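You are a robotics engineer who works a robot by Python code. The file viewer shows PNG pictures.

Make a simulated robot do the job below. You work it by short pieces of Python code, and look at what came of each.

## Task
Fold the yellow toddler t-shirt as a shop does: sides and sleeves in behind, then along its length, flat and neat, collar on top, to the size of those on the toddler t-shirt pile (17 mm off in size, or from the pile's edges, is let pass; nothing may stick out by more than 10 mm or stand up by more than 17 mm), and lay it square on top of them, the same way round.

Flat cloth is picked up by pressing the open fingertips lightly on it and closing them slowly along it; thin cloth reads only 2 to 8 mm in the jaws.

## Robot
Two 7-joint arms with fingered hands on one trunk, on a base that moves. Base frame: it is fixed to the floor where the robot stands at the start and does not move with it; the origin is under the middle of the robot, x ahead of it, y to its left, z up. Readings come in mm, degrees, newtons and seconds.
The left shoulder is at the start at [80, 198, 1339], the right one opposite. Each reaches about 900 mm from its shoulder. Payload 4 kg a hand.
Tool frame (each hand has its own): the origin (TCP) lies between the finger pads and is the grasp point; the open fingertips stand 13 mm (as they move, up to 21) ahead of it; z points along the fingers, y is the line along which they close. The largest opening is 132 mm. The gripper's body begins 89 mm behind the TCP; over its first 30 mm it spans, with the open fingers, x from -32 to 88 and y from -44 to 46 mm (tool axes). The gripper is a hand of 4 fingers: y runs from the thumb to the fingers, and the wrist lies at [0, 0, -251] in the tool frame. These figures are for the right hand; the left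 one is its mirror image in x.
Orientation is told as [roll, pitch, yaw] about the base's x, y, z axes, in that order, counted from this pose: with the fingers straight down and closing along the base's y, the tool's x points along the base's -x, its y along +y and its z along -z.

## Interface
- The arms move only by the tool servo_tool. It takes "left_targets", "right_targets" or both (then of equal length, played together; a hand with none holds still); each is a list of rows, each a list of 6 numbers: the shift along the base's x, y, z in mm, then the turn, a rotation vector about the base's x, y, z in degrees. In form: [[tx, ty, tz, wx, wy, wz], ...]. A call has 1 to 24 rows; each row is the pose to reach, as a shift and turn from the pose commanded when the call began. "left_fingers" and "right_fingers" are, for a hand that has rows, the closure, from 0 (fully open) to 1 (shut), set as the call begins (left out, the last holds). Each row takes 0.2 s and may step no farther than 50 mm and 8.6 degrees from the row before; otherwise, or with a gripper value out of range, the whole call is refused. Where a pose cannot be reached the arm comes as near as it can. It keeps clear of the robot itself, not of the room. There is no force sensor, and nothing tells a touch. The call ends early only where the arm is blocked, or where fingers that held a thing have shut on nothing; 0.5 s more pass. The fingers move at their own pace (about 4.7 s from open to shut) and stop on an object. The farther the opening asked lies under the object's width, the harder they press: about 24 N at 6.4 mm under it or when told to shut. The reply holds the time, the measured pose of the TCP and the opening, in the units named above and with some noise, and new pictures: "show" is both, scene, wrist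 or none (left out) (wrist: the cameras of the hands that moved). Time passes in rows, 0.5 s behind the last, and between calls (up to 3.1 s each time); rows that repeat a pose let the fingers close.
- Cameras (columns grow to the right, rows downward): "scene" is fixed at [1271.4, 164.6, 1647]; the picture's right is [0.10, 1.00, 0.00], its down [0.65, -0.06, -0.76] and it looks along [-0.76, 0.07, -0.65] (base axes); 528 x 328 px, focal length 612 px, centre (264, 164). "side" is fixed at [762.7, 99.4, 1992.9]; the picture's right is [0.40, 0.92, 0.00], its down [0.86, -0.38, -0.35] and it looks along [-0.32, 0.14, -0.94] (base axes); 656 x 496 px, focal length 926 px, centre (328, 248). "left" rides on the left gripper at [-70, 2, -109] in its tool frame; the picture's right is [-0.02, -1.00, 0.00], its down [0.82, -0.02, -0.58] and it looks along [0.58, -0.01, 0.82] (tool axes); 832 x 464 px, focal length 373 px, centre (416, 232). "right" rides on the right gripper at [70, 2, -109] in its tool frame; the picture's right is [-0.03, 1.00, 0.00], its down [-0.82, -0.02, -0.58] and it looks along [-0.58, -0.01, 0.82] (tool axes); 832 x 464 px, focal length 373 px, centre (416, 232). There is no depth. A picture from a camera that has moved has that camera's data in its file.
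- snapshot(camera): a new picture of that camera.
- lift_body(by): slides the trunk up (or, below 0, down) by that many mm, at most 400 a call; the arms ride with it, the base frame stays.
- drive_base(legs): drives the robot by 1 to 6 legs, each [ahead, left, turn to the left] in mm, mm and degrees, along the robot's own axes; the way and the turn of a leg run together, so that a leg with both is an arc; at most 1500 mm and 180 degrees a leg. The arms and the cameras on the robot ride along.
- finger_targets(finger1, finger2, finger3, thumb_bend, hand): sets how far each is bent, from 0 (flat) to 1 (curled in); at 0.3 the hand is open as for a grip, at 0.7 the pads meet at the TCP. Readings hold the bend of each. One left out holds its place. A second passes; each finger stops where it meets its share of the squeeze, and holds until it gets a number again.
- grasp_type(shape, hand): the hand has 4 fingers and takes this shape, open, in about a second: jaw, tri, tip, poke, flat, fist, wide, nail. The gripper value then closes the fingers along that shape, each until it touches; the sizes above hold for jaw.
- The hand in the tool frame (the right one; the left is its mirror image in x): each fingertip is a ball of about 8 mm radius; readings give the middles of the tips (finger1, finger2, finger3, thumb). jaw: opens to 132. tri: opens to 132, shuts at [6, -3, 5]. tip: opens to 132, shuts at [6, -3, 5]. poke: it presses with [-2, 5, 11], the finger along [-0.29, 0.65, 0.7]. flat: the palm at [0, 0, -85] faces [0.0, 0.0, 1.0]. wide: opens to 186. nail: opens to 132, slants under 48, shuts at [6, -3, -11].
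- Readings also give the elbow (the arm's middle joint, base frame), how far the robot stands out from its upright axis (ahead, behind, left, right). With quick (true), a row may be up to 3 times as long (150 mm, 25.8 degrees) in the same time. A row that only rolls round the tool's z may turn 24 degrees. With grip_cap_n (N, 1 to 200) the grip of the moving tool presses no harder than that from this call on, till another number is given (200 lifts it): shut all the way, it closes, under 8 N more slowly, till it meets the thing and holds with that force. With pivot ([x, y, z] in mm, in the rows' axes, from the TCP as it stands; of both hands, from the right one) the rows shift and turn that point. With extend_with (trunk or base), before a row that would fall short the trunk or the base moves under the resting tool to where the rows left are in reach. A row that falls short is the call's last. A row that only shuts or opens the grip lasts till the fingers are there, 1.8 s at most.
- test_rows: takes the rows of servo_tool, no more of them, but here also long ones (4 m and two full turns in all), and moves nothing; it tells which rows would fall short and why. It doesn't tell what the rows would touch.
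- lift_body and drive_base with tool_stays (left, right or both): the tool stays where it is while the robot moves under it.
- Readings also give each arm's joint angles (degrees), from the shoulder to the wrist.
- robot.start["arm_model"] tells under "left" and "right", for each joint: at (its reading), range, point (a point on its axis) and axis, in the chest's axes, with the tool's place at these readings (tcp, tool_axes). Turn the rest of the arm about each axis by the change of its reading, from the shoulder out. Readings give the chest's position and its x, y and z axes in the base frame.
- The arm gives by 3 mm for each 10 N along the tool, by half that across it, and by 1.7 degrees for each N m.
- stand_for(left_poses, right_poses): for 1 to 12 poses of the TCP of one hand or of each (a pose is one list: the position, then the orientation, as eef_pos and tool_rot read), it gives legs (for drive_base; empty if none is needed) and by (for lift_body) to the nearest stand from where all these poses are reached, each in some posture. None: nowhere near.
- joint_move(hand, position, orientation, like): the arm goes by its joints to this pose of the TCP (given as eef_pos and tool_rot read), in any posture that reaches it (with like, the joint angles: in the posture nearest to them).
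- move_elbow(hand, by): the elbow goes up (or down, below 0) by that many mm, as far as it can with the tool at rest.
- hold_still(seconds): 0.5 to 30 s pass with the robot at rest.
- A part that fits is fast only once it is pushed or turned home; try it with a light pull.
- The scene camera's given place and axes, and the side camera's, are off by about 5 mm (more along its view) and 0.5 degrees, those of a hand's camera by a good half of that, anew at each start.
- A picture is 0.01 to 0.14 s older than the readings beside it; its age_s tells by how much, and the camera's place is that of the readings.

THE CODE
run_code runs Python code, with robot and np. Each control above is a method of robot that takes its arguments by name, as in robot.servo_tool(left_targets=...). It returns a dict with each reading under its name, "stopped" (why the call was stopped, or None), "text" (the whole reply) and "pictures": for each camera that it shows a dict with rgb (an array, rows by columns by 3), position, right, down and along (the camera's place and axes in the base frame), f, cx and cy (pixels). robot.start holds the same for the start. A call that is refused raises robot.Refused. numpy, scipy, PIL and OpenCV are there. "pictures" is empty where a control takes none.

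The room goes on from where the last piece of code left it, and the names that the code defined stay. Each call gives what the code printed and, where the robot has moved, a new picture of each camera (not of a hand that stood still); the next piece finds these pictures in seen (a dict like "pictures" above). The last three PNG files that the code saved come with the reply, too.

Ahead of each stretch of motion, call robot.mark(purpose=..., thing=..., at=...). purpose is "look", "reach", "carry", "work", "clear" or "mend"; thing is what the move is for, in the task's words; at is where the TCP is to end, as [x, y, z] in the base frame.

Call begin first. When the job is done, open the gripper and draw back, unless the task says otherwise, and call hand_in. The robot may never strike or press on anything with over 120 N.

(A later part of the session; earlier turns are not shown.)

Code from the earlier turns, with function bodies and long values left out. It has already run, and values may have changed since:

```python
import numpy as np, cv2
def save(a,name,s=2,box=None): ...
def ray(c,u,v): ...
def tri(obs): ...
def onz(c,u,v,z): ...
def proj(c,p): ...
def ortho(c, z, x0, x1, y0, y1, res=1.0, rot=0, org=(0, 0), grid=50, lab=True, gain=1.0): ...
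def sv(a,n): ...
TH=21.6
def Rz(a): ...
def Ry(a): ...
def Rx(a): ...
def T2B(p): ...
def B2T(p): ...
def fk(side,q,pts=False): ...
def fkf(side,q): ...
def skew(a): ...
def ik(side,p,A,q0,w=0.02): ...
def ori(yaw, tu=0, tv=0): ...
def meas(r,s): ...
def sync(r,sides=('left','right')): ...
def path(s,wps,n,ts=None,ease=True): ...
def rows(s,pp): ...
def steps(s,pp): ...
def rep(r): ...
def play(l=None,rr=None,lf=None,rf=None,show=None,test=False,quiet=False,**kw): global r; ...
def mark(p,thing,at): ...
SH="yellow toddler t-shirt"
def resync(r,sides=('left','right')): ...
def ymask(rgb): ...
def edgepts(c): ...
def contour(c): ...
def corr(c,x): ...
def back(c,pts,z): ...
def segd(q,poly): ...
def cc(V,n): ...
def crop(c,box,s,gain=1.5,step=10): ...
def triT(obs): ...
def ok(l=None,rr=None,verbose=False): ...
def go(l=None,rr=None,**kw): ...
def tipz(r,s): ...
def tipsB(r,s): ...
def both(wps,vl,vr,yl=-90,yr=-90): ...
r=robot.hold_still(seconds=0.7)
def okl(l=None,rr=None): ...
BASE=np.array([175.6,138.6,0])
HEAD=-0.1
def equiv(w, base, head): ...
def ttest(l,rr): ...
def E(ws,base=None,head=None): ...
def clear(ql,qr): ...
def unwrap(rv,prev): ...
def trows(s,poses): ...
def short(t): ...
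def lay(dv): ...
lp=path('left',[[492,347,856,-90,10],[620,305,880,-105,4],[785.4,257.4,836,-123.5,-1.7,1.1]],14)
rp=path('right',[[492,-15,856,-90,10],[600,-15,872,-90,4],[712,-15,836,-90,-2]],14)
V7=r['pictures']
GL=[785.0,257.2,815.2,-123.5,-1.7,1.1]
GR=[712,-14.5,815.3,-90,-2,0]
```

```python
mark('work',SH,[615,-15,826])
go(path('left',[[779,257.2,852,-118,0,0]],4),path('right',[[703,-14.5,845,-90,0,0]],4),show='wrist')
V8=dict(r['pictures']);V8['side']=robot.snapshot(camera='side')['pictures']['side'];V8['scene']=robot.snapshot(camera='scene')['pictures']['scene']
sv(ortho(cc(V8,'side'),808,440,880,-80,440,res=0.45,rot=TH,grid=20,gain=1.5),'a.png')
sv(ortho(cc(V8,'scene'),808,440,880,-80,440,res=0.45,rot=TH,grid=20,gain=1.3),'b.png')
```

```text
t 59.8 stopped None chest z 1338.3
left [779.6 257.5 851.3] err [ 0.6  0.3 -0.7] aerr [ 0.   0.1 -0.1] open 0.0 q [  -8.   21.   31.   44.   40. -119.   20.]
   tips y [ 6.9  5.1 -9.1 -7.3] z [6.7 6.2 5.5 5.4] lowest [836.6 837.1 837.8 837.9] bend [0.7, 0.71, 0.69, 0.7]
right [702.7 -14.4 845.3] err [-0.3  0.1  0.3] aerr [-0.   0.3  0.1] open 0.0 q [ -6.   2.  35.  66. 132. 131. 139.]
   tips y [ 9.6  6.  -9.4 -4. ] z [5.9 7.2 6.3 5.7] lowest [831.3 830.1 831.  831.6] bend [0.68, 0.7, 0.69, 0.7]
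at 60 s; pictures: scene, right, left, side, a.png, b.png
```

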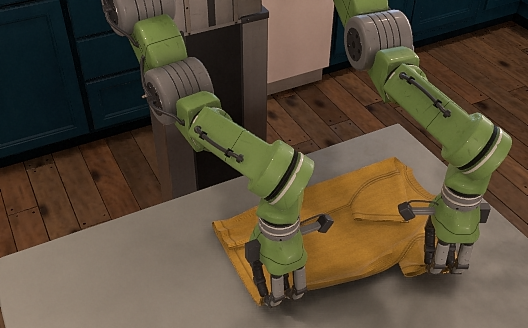

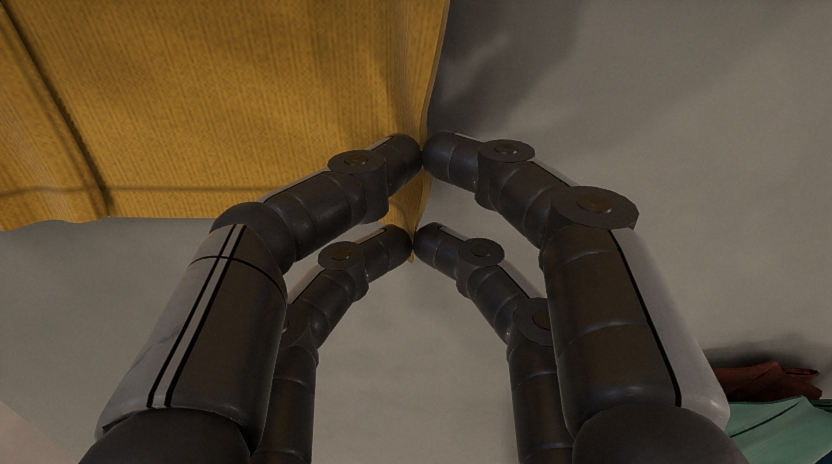

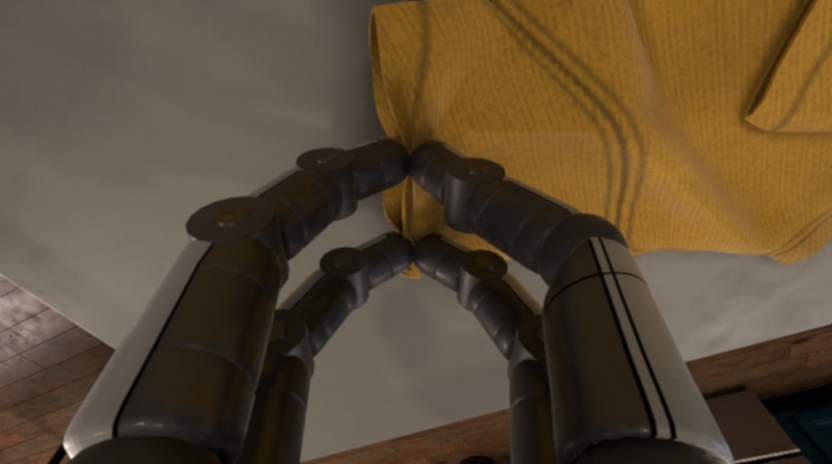

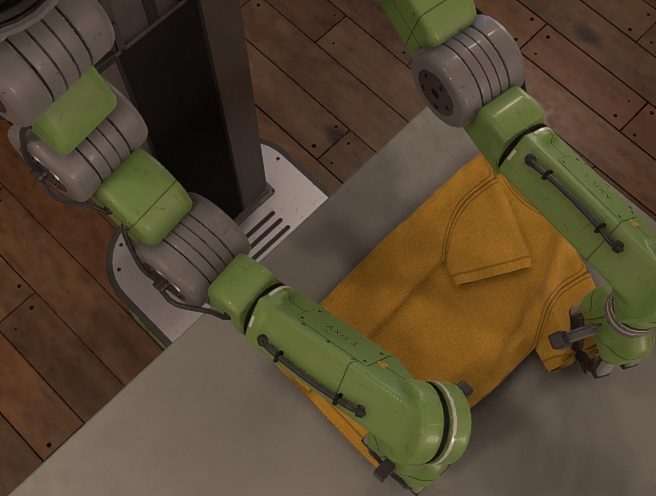

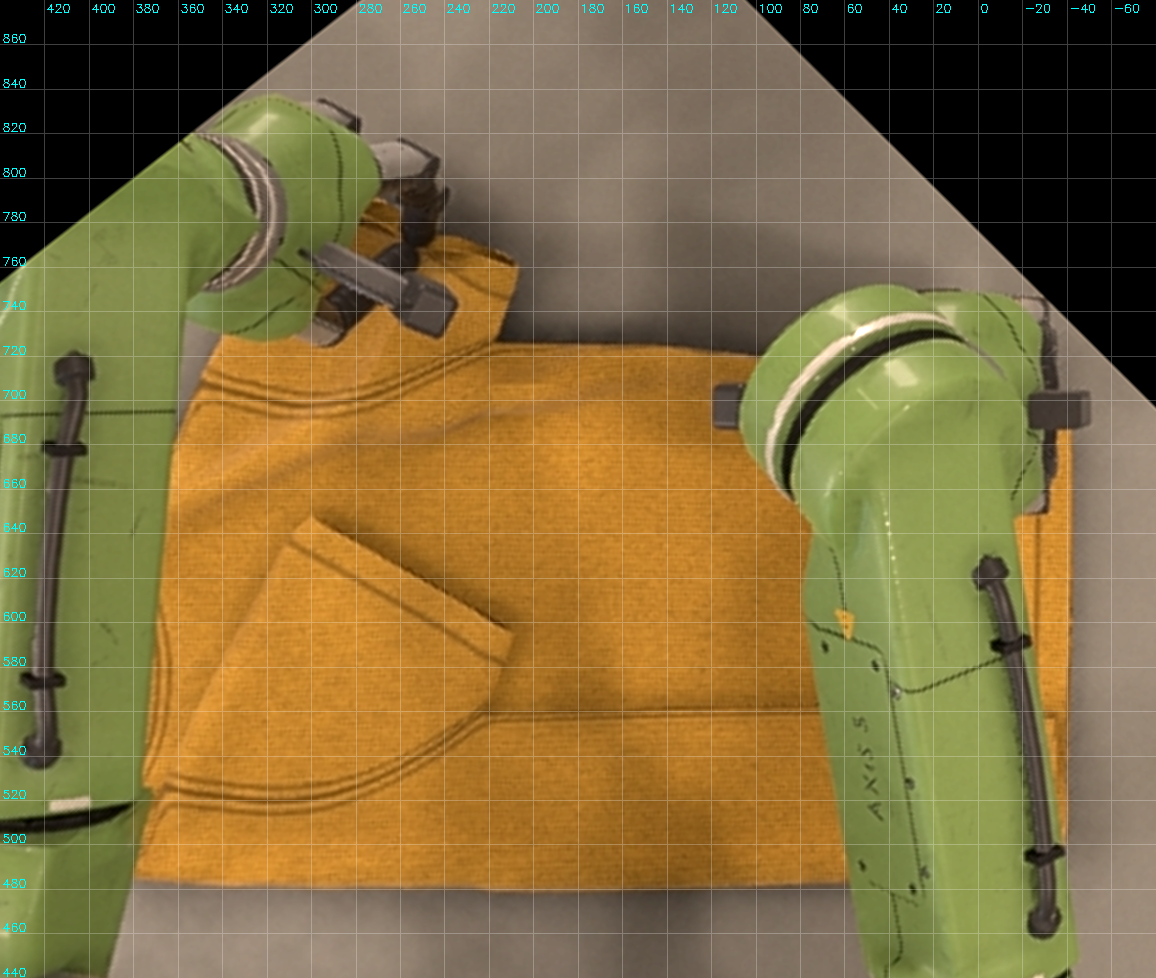

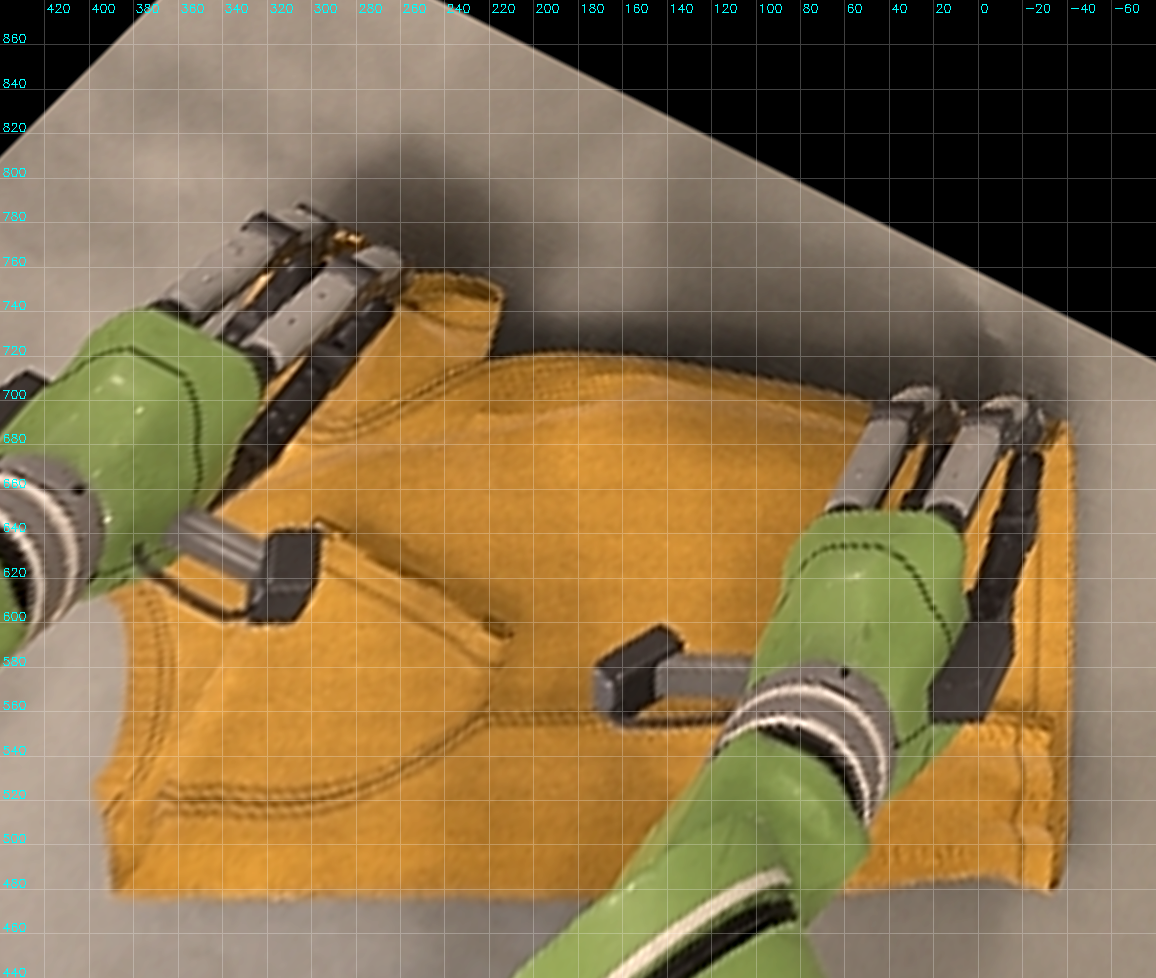

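```python
def arc(c,rad,k,th): return c+rad*np.cos(np.radians(th)),817+k*rad*np.sin(np.radians(th))
LW=[];RW=[]
for th,thr in((45,58),(75,82),(105,106),(135,130),(158,148)):
    u,z=arc(660,124 if th<90 else 118,0.88,th);yaw=-90-np.degrees(np.arctan(np.tan(np.radians(33.5))*np.cos(np.radians(th))))
    LW.append([u,257,z,yaw,14*th/160,0]);u,z=arc(662,52 if th<90 else 48,0.92,thr);RW.append([u,-14.5,z,-90,14*th/160,0])
LW.append([543,257,838,-57,15,0]);RW.append([616,-14.5,831,-90,15,0])
print(np.array(LW),np.array(RW))
ts=[0,1,2,3,4,4.8,5.3]
go(path('left',LW,18,ts),path('right',RW,18,ts),show='wrist')
def fixed():
    V={};V['side']=robot.snapshot(camera='side')['pictures']['side'];V['scene']=robot.snapshot(camera='scene')['pictures']['scene'];return V
V9=dict(r['pictures']);V9.update(fixed())
sv(ortho(cc(V9,'side'),808,440,760,-80,440,res=0.4,rot=TH,grid=20,gain=1.5),'a.png')
sv(ortho(cc(V9,'scene'),808,440,760,-80,440,res=0.4,rot=TH,grid=20,gain=1.3),'b.png')
```

```text
[[ 747.7  257.   894.2 -115.1    3.9    0. ]
 [ 692.1  257.   922.4  -99.7    6.6    0. ]
 [ 629.5  257.   917.3  -80.3    9.2    0. ]
 [ 576.6  257.   890.4  -64.9   11.8    0. ]
 [ 550.6  257.   855.9  -58.5   13.8    0. ]
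 [ 543.   257.   838.   -57.    15.     0. ]] [[689.6 -14.5 857.6 -90.    3.9   0. ]
 [669.2 -14.5 864.4 -90.    6.6   0. ]
 [648.8 -14.5 859.4 -90.    9.2   0. ]
 [631.1 -14.5 850.8 -90.   11.8   0. ]
 [621.3 -14.5 840.4 -90.   13.8   0. ]
 [616.  -14.5 831.  -90.   15.    0. ]]
step too big left (np.float64(27.4), np.float64(8.7))
Traceback (most recent call last):
  File "code34", line 10, in <module>
    go(path('left',LW,18,ts),path('right',RW,18,ts),show='wrist')
    ~~^^^^^^^^^^^^^^^^^^^^^^^^^^^^^^^^^^^^^^^^^^^^^^^^^^^^^^^^^^^
  File "code12", line 12, in go
    assert ok(l,rr),'not reachable'
           ~~^^^^^^
AssertionError: not reachable
at 60 s; pictures: none, as the robot has not moved
```

```python
go(path('left',LW,21,ts),path('right',RW,21,ts),show='wrist')
def fixed():
    V={};V['side']=robot.snapshot(camera='side')['pictures']['side'];V['scene']=robot.snapshot(camera='scene')['pictures']['scene'];return V
V9=dict(r['pictures']);V9.update(fixed())
sv(ortho(cc(V9,'side'),808,440,760,-80,440,res=0.4,rot=TH,grid=20,gain=1.5),'a.png')
sv(ortho(cc(V9,'scene'),808,440,760,-80,440,res=0.4,rot=TH,grid=20,gain=1.3),'b.png')
```

```text
t 64.7 stopped None chest z 1334.8
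left [542.8 257.7 838.7] err [-0.2  0.7  0.7] aerr [-0.   0.1 -0.2] open 0.0 q [ -19.  -48.   52.   97.   29. -106.   85.]
   tips y [ 6.9  5.1 -9.1 -6.5] z [6.7 6.2 5.5 7. ] lowest [828.3 823.3 820.9 825. ] bend [0.7, 0.71, 0.69, 0.7]
right [615.  -13.9 831.8] err [-1.   0.6  0.8] aerr [-0.  -0.1 -0.1] open 0.0 q [-10. -26.  35.  97. 141. 111. 153.]
   tips y [ 9.6  7.  -9.4 -4. ] z [5.9 7.  6.3 5.7] lowest [820.6 818.9 815.3 817.3] bend [0.68, 0.7, 0.69, 0.7]
at 65 s; pictures: scene, right, left, side, a.png, b.png
```

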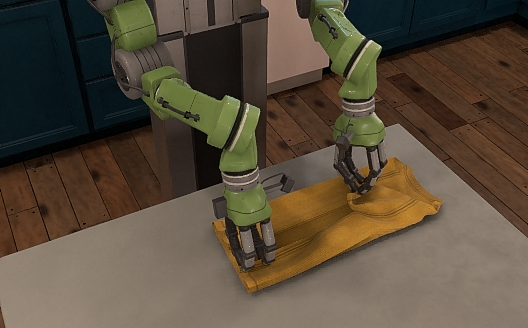

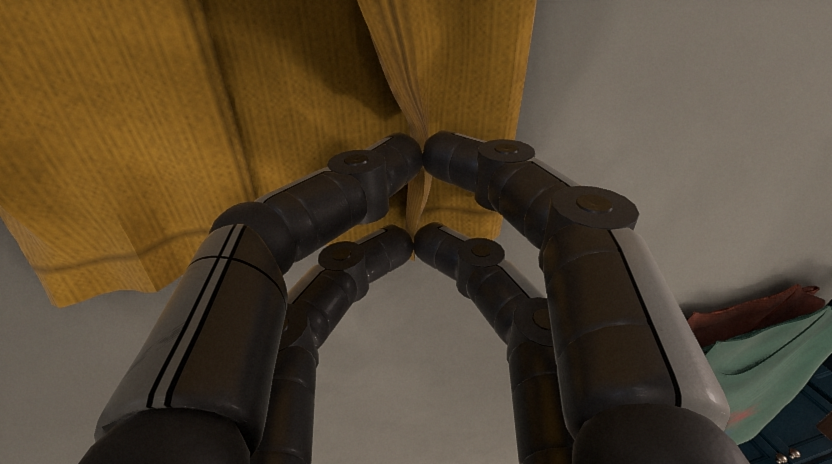

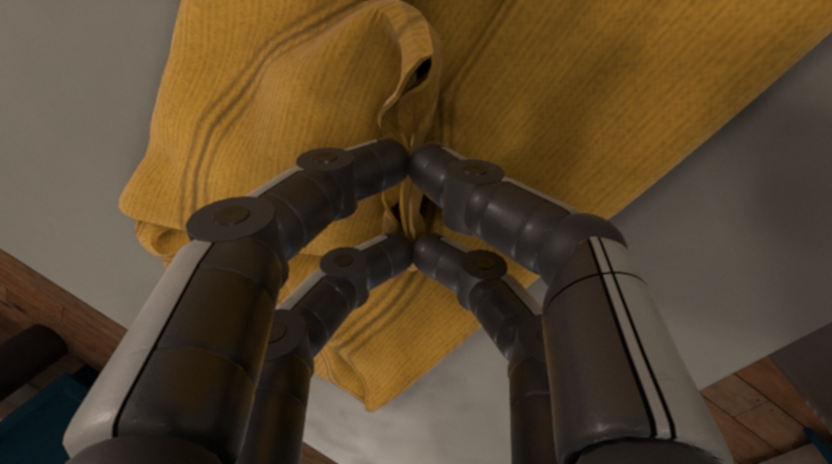

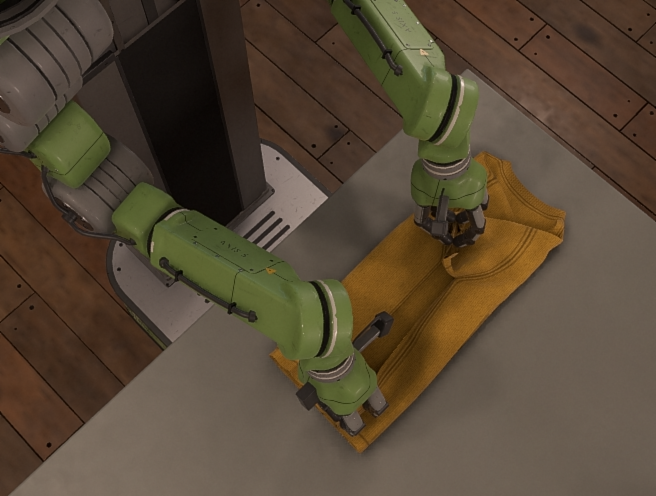

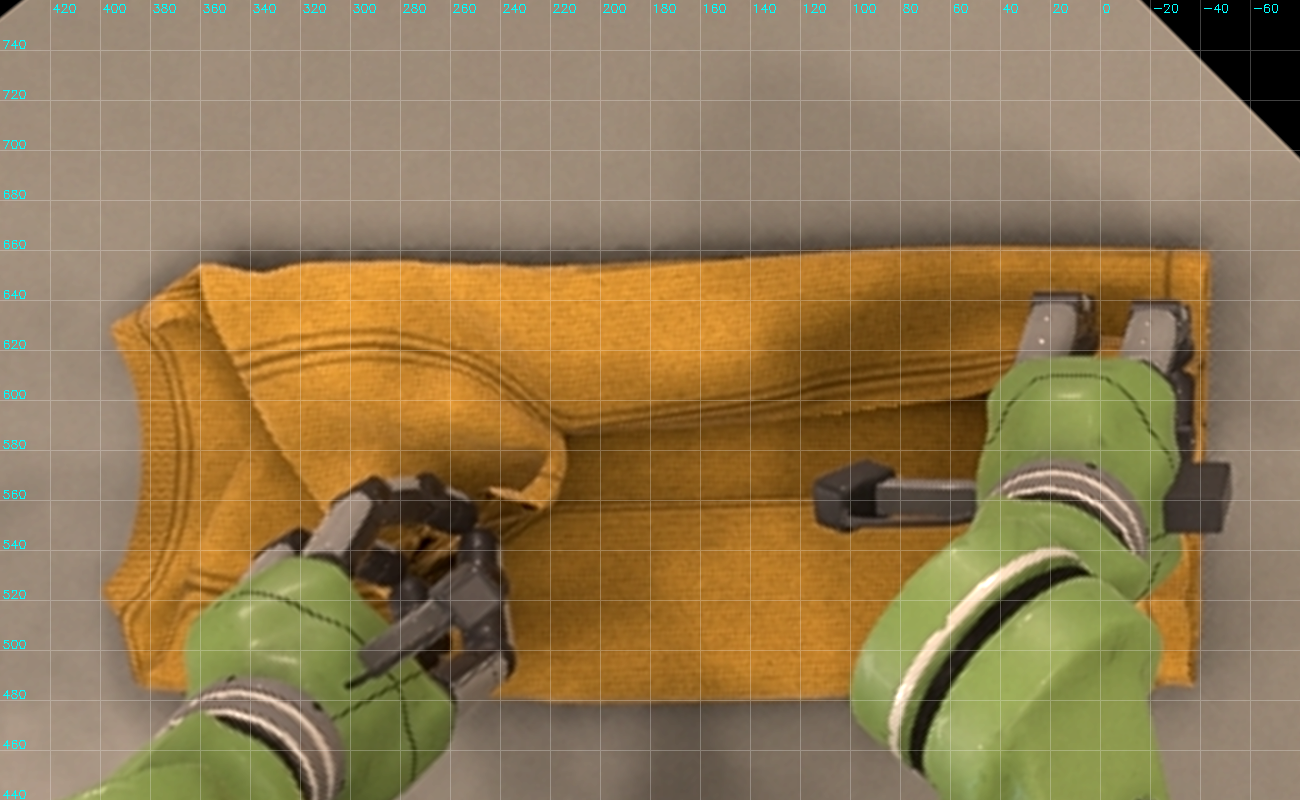

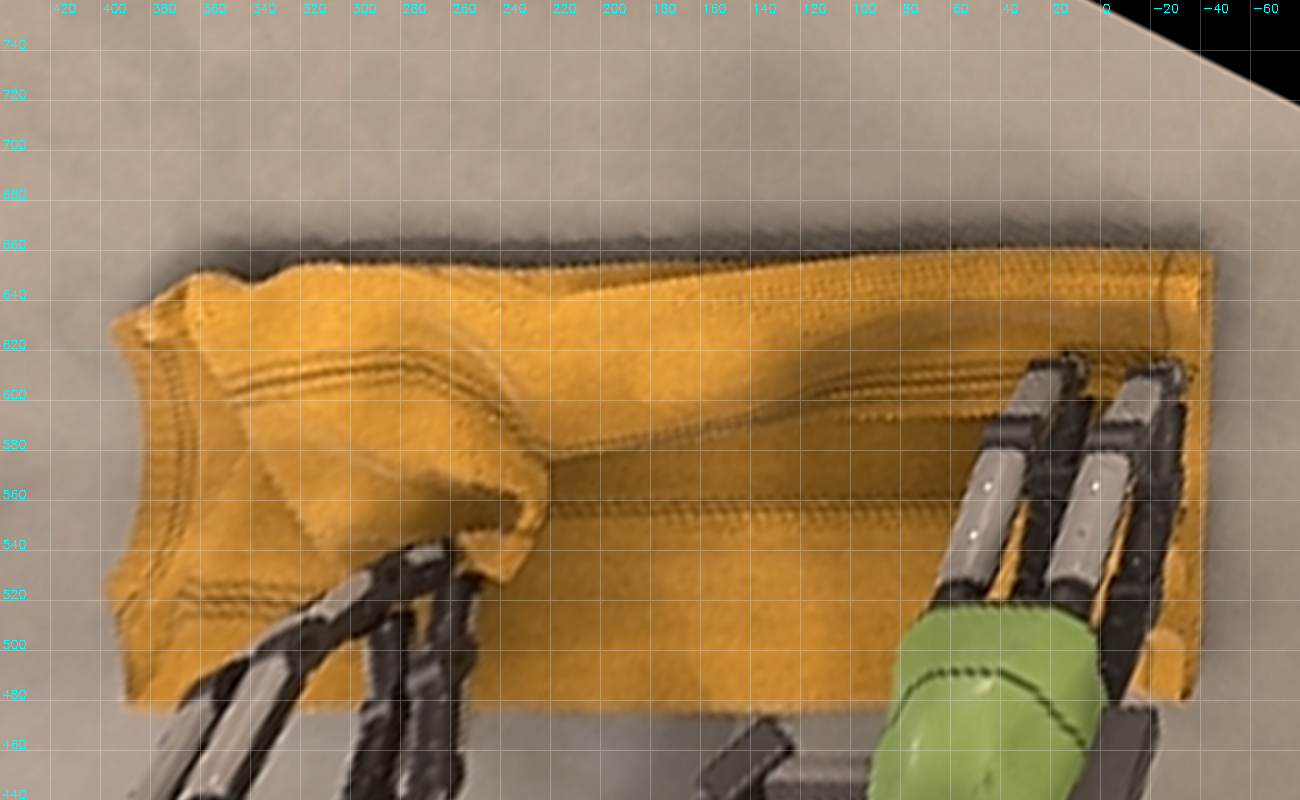

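```python
PL=[548,260,830,-57,13,0];PR=[614,-14.5,825,-90,14,0]
go(path('left',[PL],3),path('right',[PR],3),quiet=True)
mark('clear',SH,[600,-15,860])
play([PL]*6,[PR]*6,lf=0.76,rf=0.76,show='wrist')
V10=dict(r['pictures']);V10.update(fixed())
sv(ortho(cc(V10,'side'),808,440,760,-80,440,res=0.4,rot=TH,grid=20,gain=1.5),'a.png')
sv(crop(V10['scene'],(200,140,480,328),4,1.3,20),'b.png')
```

```text
t 72.2 stopped None chest z 1334.8
left [547.7 260.8 830.7] err [-0.3  0.8  0.7] aerr [ 0.1 -0.5 -0.3] open 21.0 q [ -18.  -46.   52.   95.   30. -106.   84.]
   tips y [ 17.4  15.8 -16.8 -16.9] z [4.3 5.1 6.2 4. ] lowest [824.2 818.6 811.1 817.7] bend [0.65, 0.65, 0.65, 0.64]
right [612.8 -13.9 825.5] err [-1.2  0.6  0.5] aerr [ 0.   0.1 -0.1] open 32.5 q [-10. -25.  35.  96. 141. 112. 153.]
   tips y [ 23.6  24.  -25.1 -23.9] z [5.3 5.7 5.5 5.4] lowest [818.  817.7 806.1 806.5] bend [0.6, 0.6, 0.6, 0.6]
at 72 s; pictures: scene, right, left, side, a.png, b.png
```

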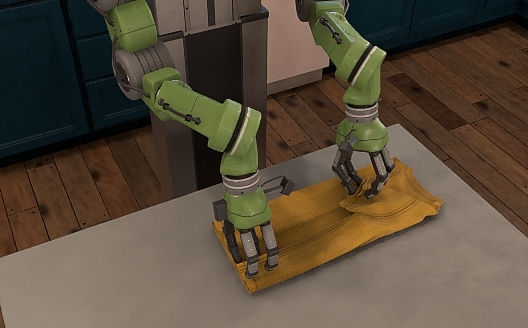

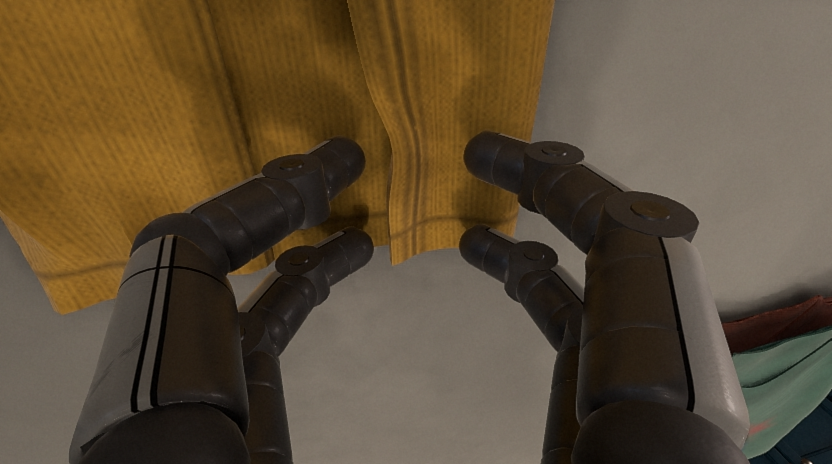

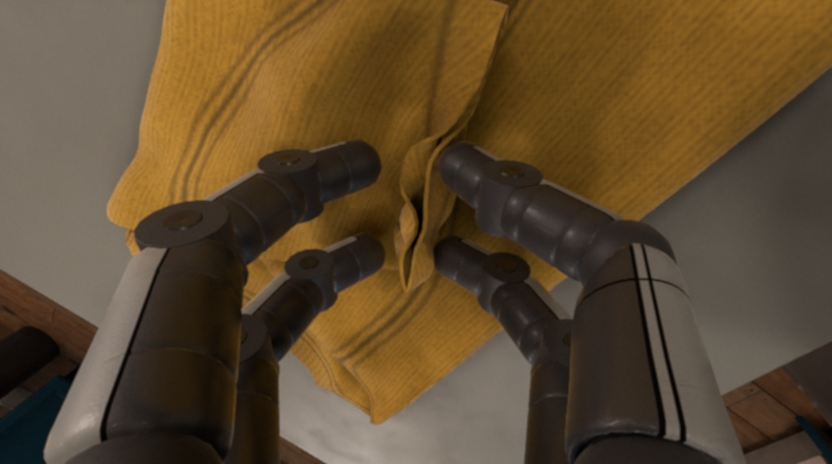

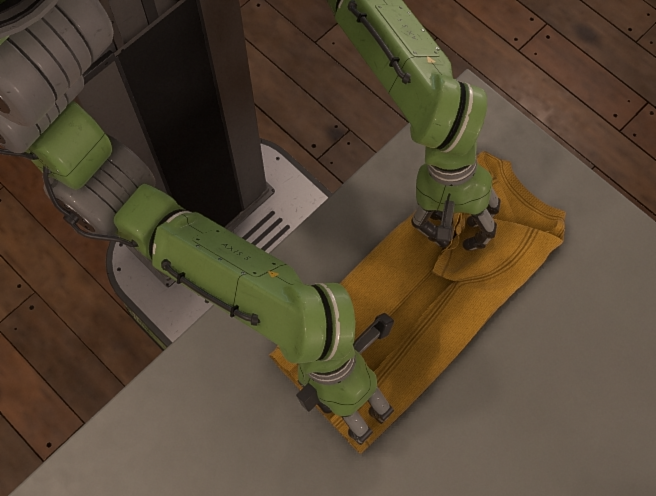

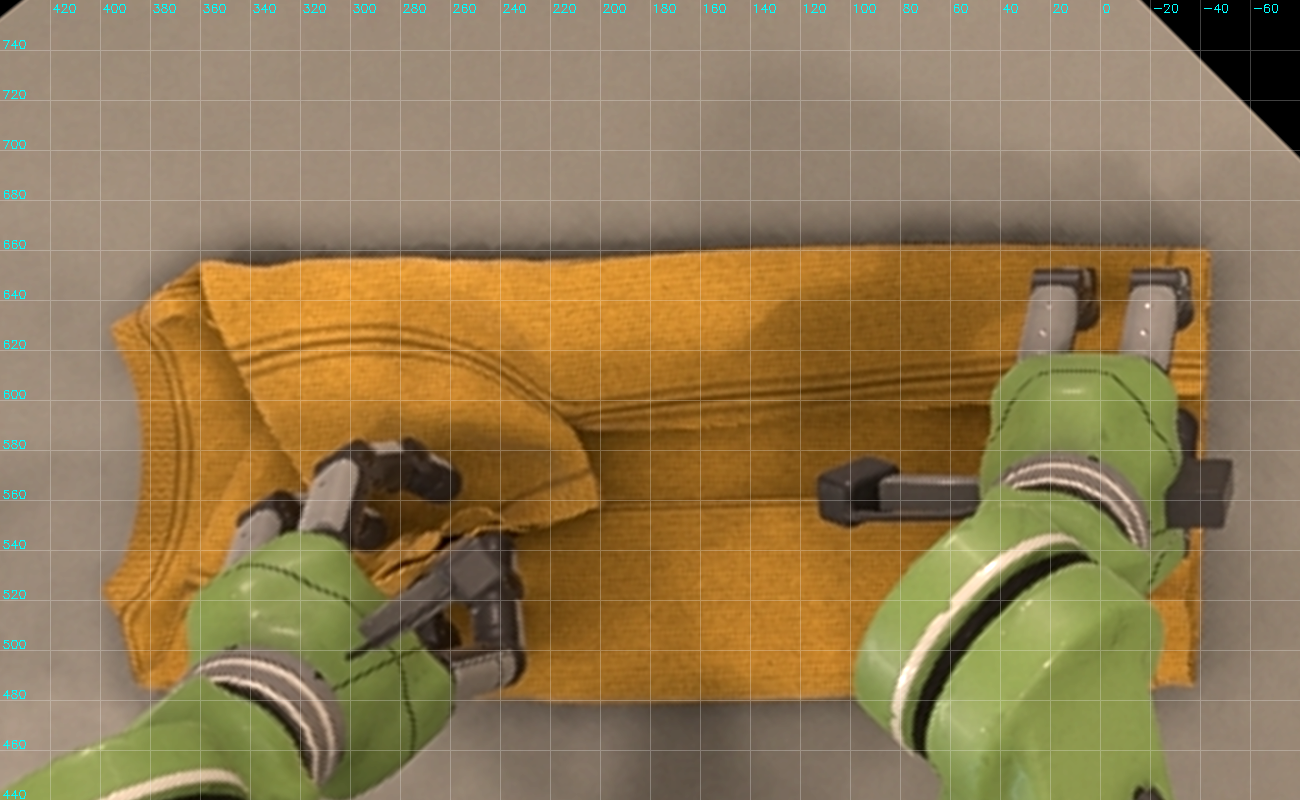

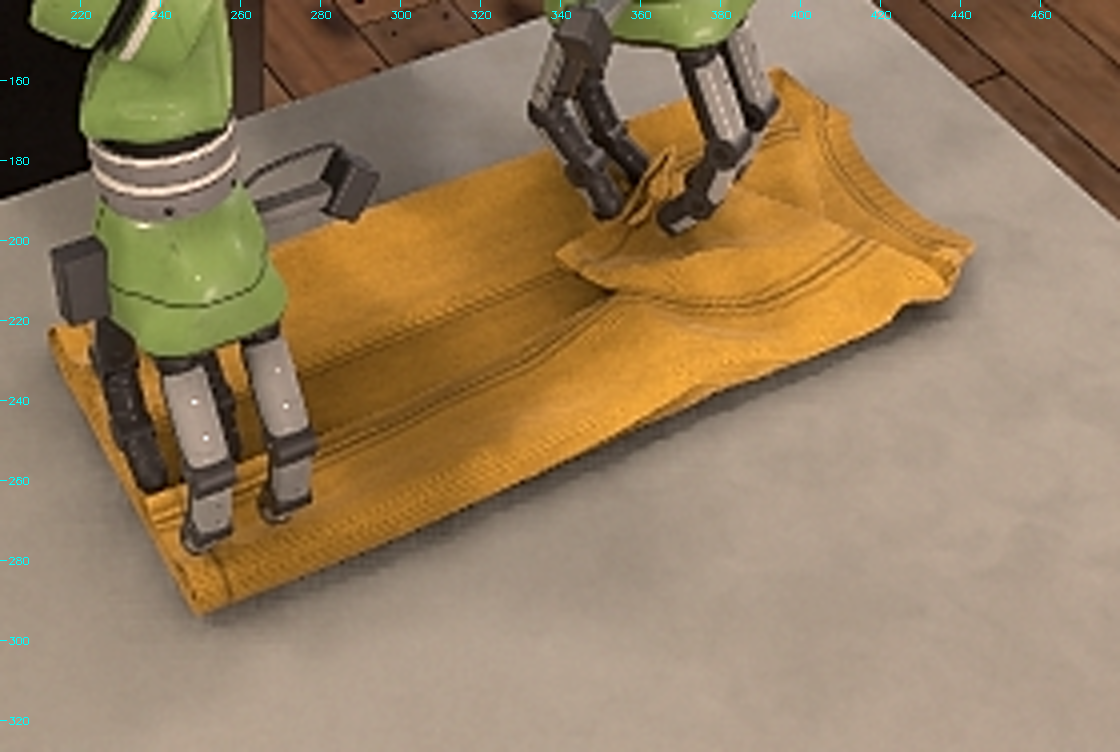

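```python
lp=path('left',[[532,250,832,-57,5],[506,233,832,-57,0],[496,226,862,-57,0]],9)
rp=path('right',[[611,-14.5,836,-90,12],[606,-20,850,-85,8],[602,-30,868,-80,4]],9)
go(lp,rp,lf=0.74,show='wrist')
V11=dict(r['pictures']);V11.update(fixed())
sv(ortho(cc(V11,'side'),808,440,760,-80,440,res=0.4,rot=TH,grid=20,gain=1.5),'a.png')
sv(crop(V11['scene'],(200,140,480,328),4,1.3,20),'b.png')
```

```text
t 74.5 stopped None chest z 1334.8
left [495.9 226.7 862.7] err [-0.1  0.7  0.7] aerr [ 0.2 -0.3 -0.3] open 35.7 q [ -25.  -51.   67.   87.   47. -130.  104.]
   tips y [ 25.   24.2 -25.  -25.5] z [5.4 5.  5.6 4.6] lowest [849.5 849.9 848.9 849.9] bend [0.6, 0.6, 0.6, 0.59]
right [600.8 -29.5 868.9] err [-1.2  0.5  0.9] aerr [-0.2  0.   0. ] open 32.5 q [ -6. -26.  49.  88. 128. 137. 124.]
   tips y [ 23.6  24.  -25.1 -23.9] z [5.3 5.7 5.5 5.4] lowest [856.9 857.1 854.  853.6] bend [0.6, 0.6, 0.6, 0.6]
at 74 s; pictures: scene, right, left, side, a.png, b.png
```

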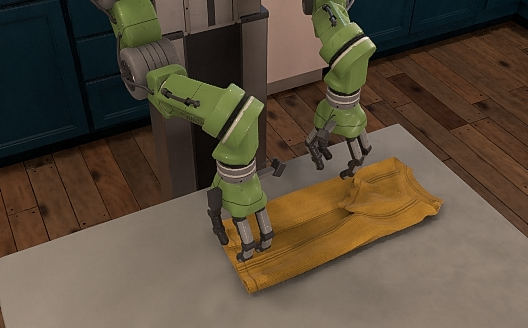

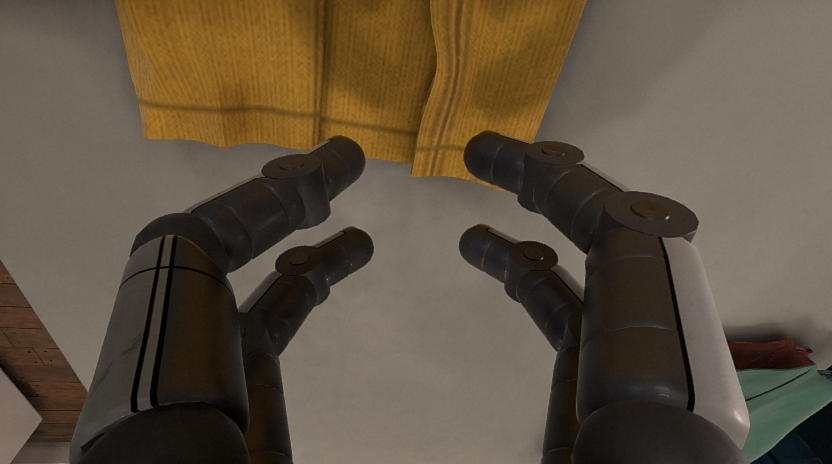

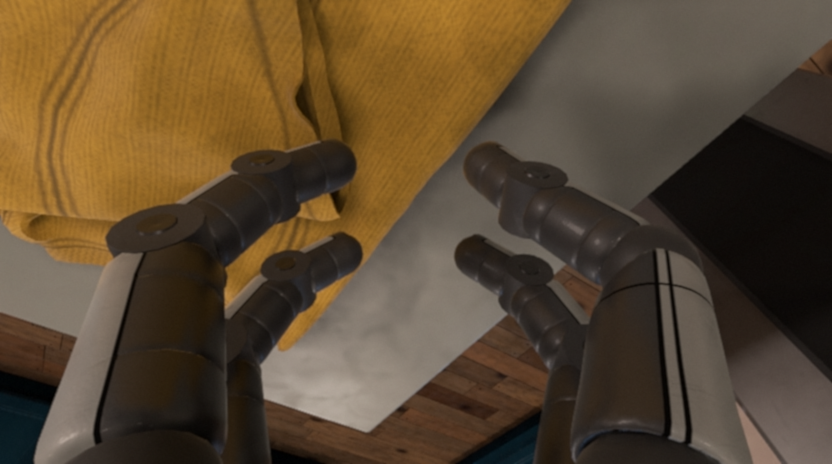

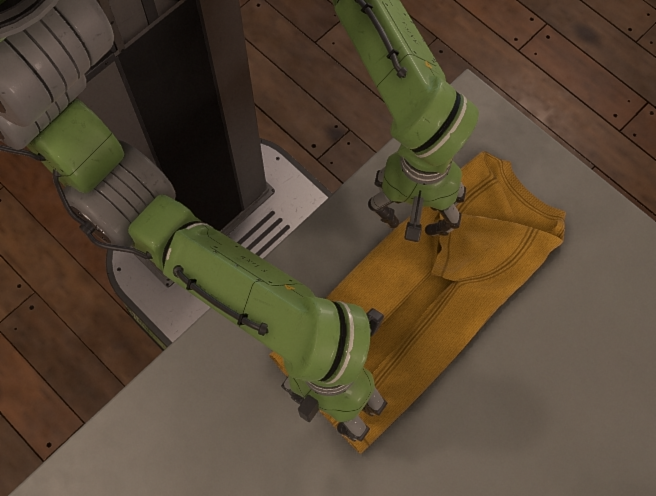

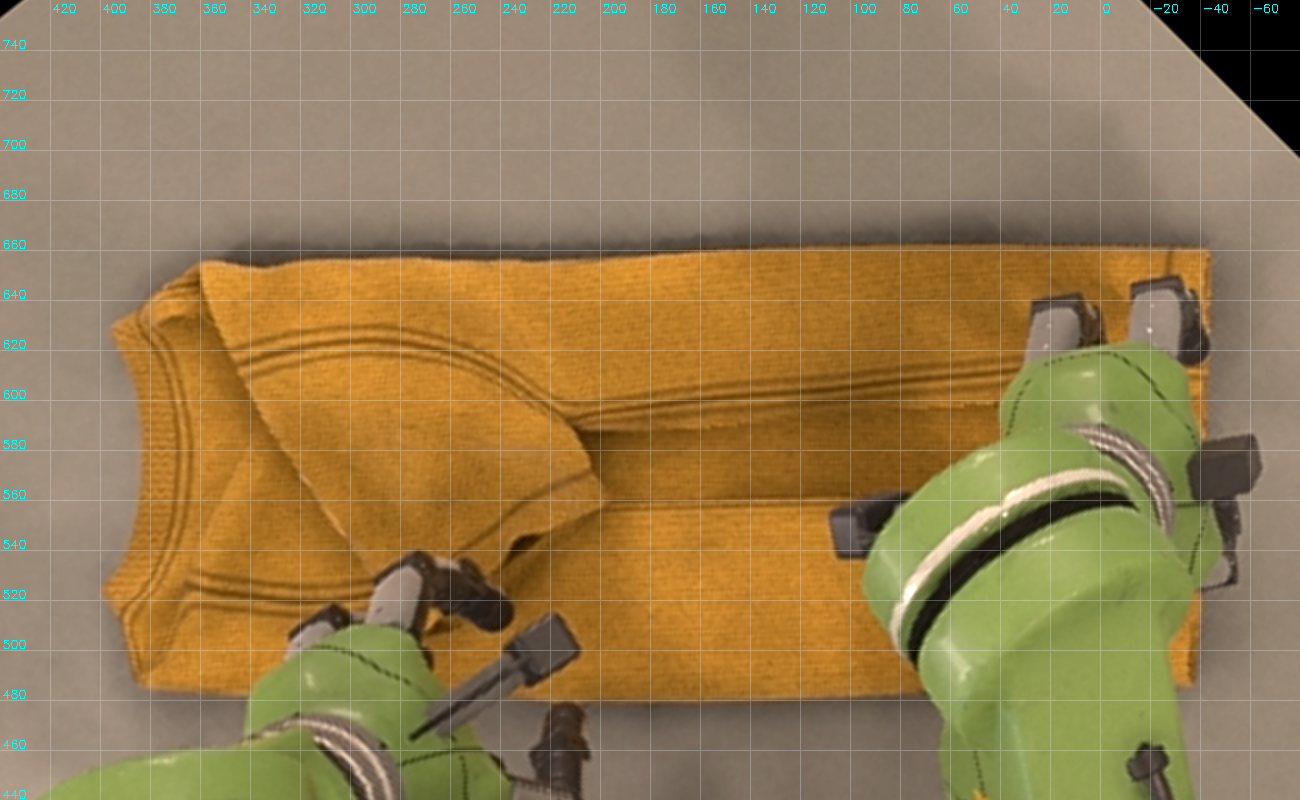

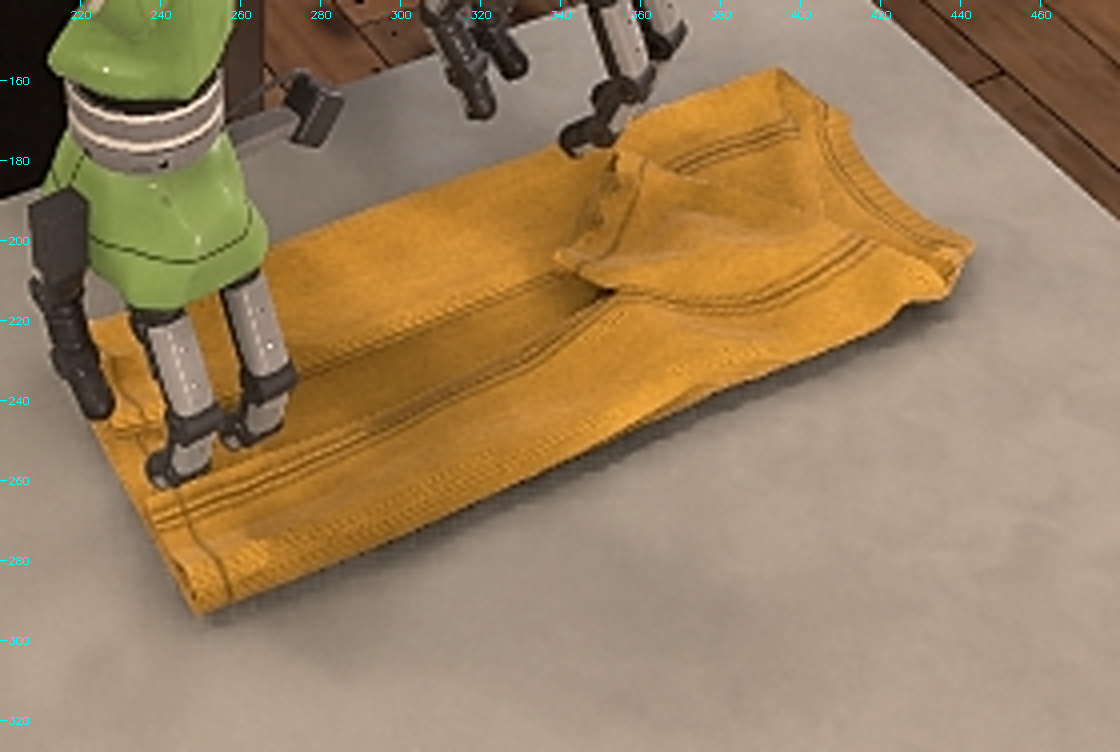

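```python
Sd=cc(V11,'side')
print('column foot',back(Sd,[[268,190],[168,283]],330),'plate',back(Sd,[[327,196],[107,258],[171,343]],330))
Q={s:np.array(r[s+'_joint angles']) for s in('left','right')}
def sim(base,head,H,LW,RW,q0=None,show=False):
    q={s:(q0 or Q)[s].copy() for s in Q};out=[]
    for wl,wr in zip(LW,RW):
        o=[]
        for s,w in(('left',wl),('right',wr)):
            w=list(w)+[0]*(6-len(w))
            p=Rz(-head)@(np.array(w[:3],float)-np.array([base[0],base[1],H]))-np.array([1.7,-3.5,0])*0;A=Rz(-head)@ori(*w[3:6])
            q[s],e,ea=ik(s,p,A,q[s]);wrist=p-A[:,2]*251;sh=np.array([78,198 if s=='left' else -198,0])
            o.append((q[s].copy(),e,ea,np.linalg.norm(wrist-sh)))
        cl=clear(q['left'],q['right']);out.append((o,cl))
        if show: print(np.round(wl[:3]),'L',o[0][0].round(),round(o[0][1]),round(o[0][2]),round(o[0][3]),'R',o[1][0].round(),round(o[1][1]),round(o[1][2]),round(o[1][3]),cl)
    return out,q
def foldpath(uL=512,uR=634,v0=-35,v1=368,yl=-180,yr=180):
    W=[(v0,818,0),(v0+40,900,0),((v0+v1)/2,980,0),(v1-60,900,-8),(v1,835,-10)]
    return [[uL,v,z,yl,0,t] for v,z,t in W],[[uR,v,z,yr,0,t] for v,z,t in W]
qL=np.array([-40,-20,50,70,45,-125,-30.]);qR=np.array([0,-30,40,90,135,125,-90.])
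LW,RW=foldpath()
for base,head,H in(((222,-125),45,1335),((250,-110),45,1335),((200,-140),40,1335),((260,-100),55,1335)):
    d=Rz(-head)@np.array([414-base[0],-378-base[1],0]);print(base,head,'leg',d[:2])
    sim(base,head,H,LW,RW,dict(left=qL,right=qR),True)
```

```text
column foot [[140.2 251.6 330. ]
 [146.2 -15.3 330. ]] plate [[231.  324.9 330. ]
 [ 26.4 -64.6 330. ]
 [237.8 -88.7 330. ]]
(222, -125) 45 leg [ -43.1 -314.7]
[512 -35 818] L [ -61.  -14.   48.   66.   43. -124.  -31.] 0 0 472 R [  6. -34.  44.  92. 134. 129. -97.] 0 0 385 (-22, 3, 2)
[512   5 900] L [ -55.  -22.   66.   66.   55. -141.  -25.] 0 0 423 R [   0.  -37.   64.   85.  120.  147. -105.] 0 0 356 (-14, 3, 2)
[512. 166. 980.] L [ -30.  -23.   83.   57.   69. -158.  -36.] 0 0 401 R [ -15.   -7.   70.   54.  109.  160. -100.] 0 0 447 (6, 3, 2)
[512 308 900] L [  -9.    1.   54.   51.   63. -143.  -68.] 0 0 500 R [-24.  46.  16.  29. 134. 123. -65.] 0 0 622 (14, 2, 2)
[512 368 835] L [  -2.   16.   34.   44.   52. -126.  -87.] 0 0 567 R [-26.  68. -12.  19. 148.  95. -47.] 35 5 705 (17, 3, 3)
(250, -110) 45 leg [ -73.5 -305.5]
[512 -35 818] L [ -64.  -20.   50.   70.   44. -125.  -27.] 0 0 453 R [  5. -39.  43.  98. 134. 128. -95.] 0 0 363 (-20, 3, 2)
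[512   5 900] L [ -58.  -28.   68.   70.   55. -142.  -22.] 0 0 401 R [  -2.  -44.   65.   91.  121.  147. -103.] 0 0 331 (-11, 3, 2)
[512. 166. 980.] L [ -32.  -33.   87.   62.   70. -159.  -33.] 0 0 371 R [-18. -15.  76.  56. 108. 161. -99.] 0 0 421 (8, 3, 2)
[512 308 900] L [  -8.   -8.   59.   57.   66. -147.  -65.] 0 0 471 R [-26.  35.  27.  34. 130. 130. -67.] 0 0 600 (16, 3, 2)
[512 368 835] L [  -2.    7.   40.   50.   55. -131.  -85.] 0 0 539 R [-28.  68. -12.  19. 148.  97. -46.] 22 3 684 (17, 2, 2)
(200, -140) 40 leg [  11.  -319.9]
[512 -35 818] L [ -54.  -14.   48.   66.   43. -124.  -32.] 0 0 473 R [  0. -25.  43.  85. 133. 130. -97.] 0 0 418 (-21, 3, 2)
[512   5 900] L [ -48.  -21.   65.   65.   55. -141.  -27.] 0 0 426 R [  -5.  -26.   62.   77.  120.  147. -104.] 0 0 395 (-13, 3, 2)
[512. 166. 980.] L [ -24.  -21.   82.   56.   69. -158.  -37.] 0 0 407 R [-19.   6.  59.  51. 113. 156. -98.] 0 0 488 (5, 3, 2)
[512 308 900] L [  -3.    3.   52.   50.   63. -142.  -69.] 0 0 508 R [-27.  73. -12.  19. 144. 104. -55.] 9 1 661 (13, 2, 2)
[512 368 835] L [   3.   19.   32.   42.   51. -125.  -88.] 0 0 575 R [-29.  69. -12.  19. 149.  91. -47.] 59 9 743 (23, 3, 3)
(260, -100) 55 leg [-139.4 -285.6]
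[512 -35 818] L [ -72.  -15.   49.   67.   43. -124.  -30.] 0 0 469 R [ 20. -47.  42. 106. 136. 125. -99.] 0 0 334 (-30, 2, 2)
[512   5 900] L [ -66.  -23.   66.   67.   55. -141.  -24.] 0 0 419 R [  12.  -53.   63.  101.  123.  144. -104.] 0 0 293 (-16, 3, 2)
[512. 166. 980.] L [ -41.  -26.   84.   58.   69. -158.  -34.] 0 0 394 R [  -7.  -31.   85.   63.  108.  162. -100.] 0 0 372 (8, 3, 2)
[512 308 900] L [ -19.   -2.   56.   53.   64. -144.  -67.] 0 0 492 R [-16.  17.  42.  42. 123. 141. -74.] 0 0 553 (16, 2, 2)
[512 368 835] L [ -13.   13.   36.   46.   53. -128.  -86.] 0 0 559 R [-18.  51.   5.  25. 141. 110. -52.] 0 0 638 (18, 3, 2)
at 74 s; pictures: none, as the robot has not moved
```

```python
H0=1335
def E(ws,base=None,head=None,H=H0):
    if base is None: base,head=BASE,HEAD
    o=[equiv(list(w)+[0]*(6-len(w)),base,head) for w in ws]
    return [(p-np.array([0,0,H-H0]),A) for p,A in o]
pre_l=E([[520,300,900,-90],[540,340,900,-130],[540,340,900,-170]]);pre_r=E([[650,-60,900,-20],[650,-80,900,40],[650,-100,900,100]])
def mingap(base,head,H,v=-35,z=818):
    best=None
    for gap in(140,130,122,114,106,98,90):
        l=pre_l+E([[470,v+100,880,-180],[573-gap/2,v,z,-180]],base,head,H)
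        rr=pre_r+E([[660,v-60,880,160],[573+gap/2,v,z,180]],base,head,H)
        t=ttest(l,rr)
        if 'short' in t: return best,t[:100]
        best=gap
    return best,''
for base,head,H in(((130,-250),45,1335),((130,-250),45,1400),((222,-125),45,1335),((222,-125),45,1400),((170,-190),35,1335),((170,-190),35,1400),((150,-180),20,1335)):
    o,_=sim(base,head,H,[[512,-35,818,-180]],[[634,-35,818,180]],dict(left=qL,right=qR))
    print(base,head,H,mingap(base,head,H),o[0][1])
```

```text
(130, -250) 45 1335 (114, 'left hand would fall short: row 5 (row 5: the arm would meet the other arm; short by 7.0 mm and 0.0 ') (-15, 2, 2)
(130, -250) 45 1400 (122, 'left hand would fall short: row 5 (row 5: the arm would meet the other arm; short by 7.0 mm and 0.0 ') (-14, 3, 2)
(222, -125) 45 1335 (None, "right hand would fall short: row 4 (row 4: the arm would meet the robot's body; short by 32.0 mm and") (-22, 3, 2)
(222, -125) 45 1400 (122, 'left hand would fall short: row 5 (row 5: the arm would meet the other arm; short by 8.0 mm and 0.0 ') (-22, 3, 2)
(170, -190) 35 1335 (114, 'left hand would fall short: row 5 (row 5: the arm would meet the other arm; short by 9.0 mm and 0.0 ') (-16, 3, 2)
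(170, -190) 35 1400 (114, 'left hand would fall short: row 5 (row 5: the arm would meet the other arm; short by 7.0 mm and 0.0 ') (-15, 3, 2)
(150, -180) 20 1335 (122, 'left hand would fall short: row 5 (row 5: the arm would meet the other arm; short by 7.0 mm and 0.0 ') (-18, 3, 2)
at 74 s; pictures: scene, side
```

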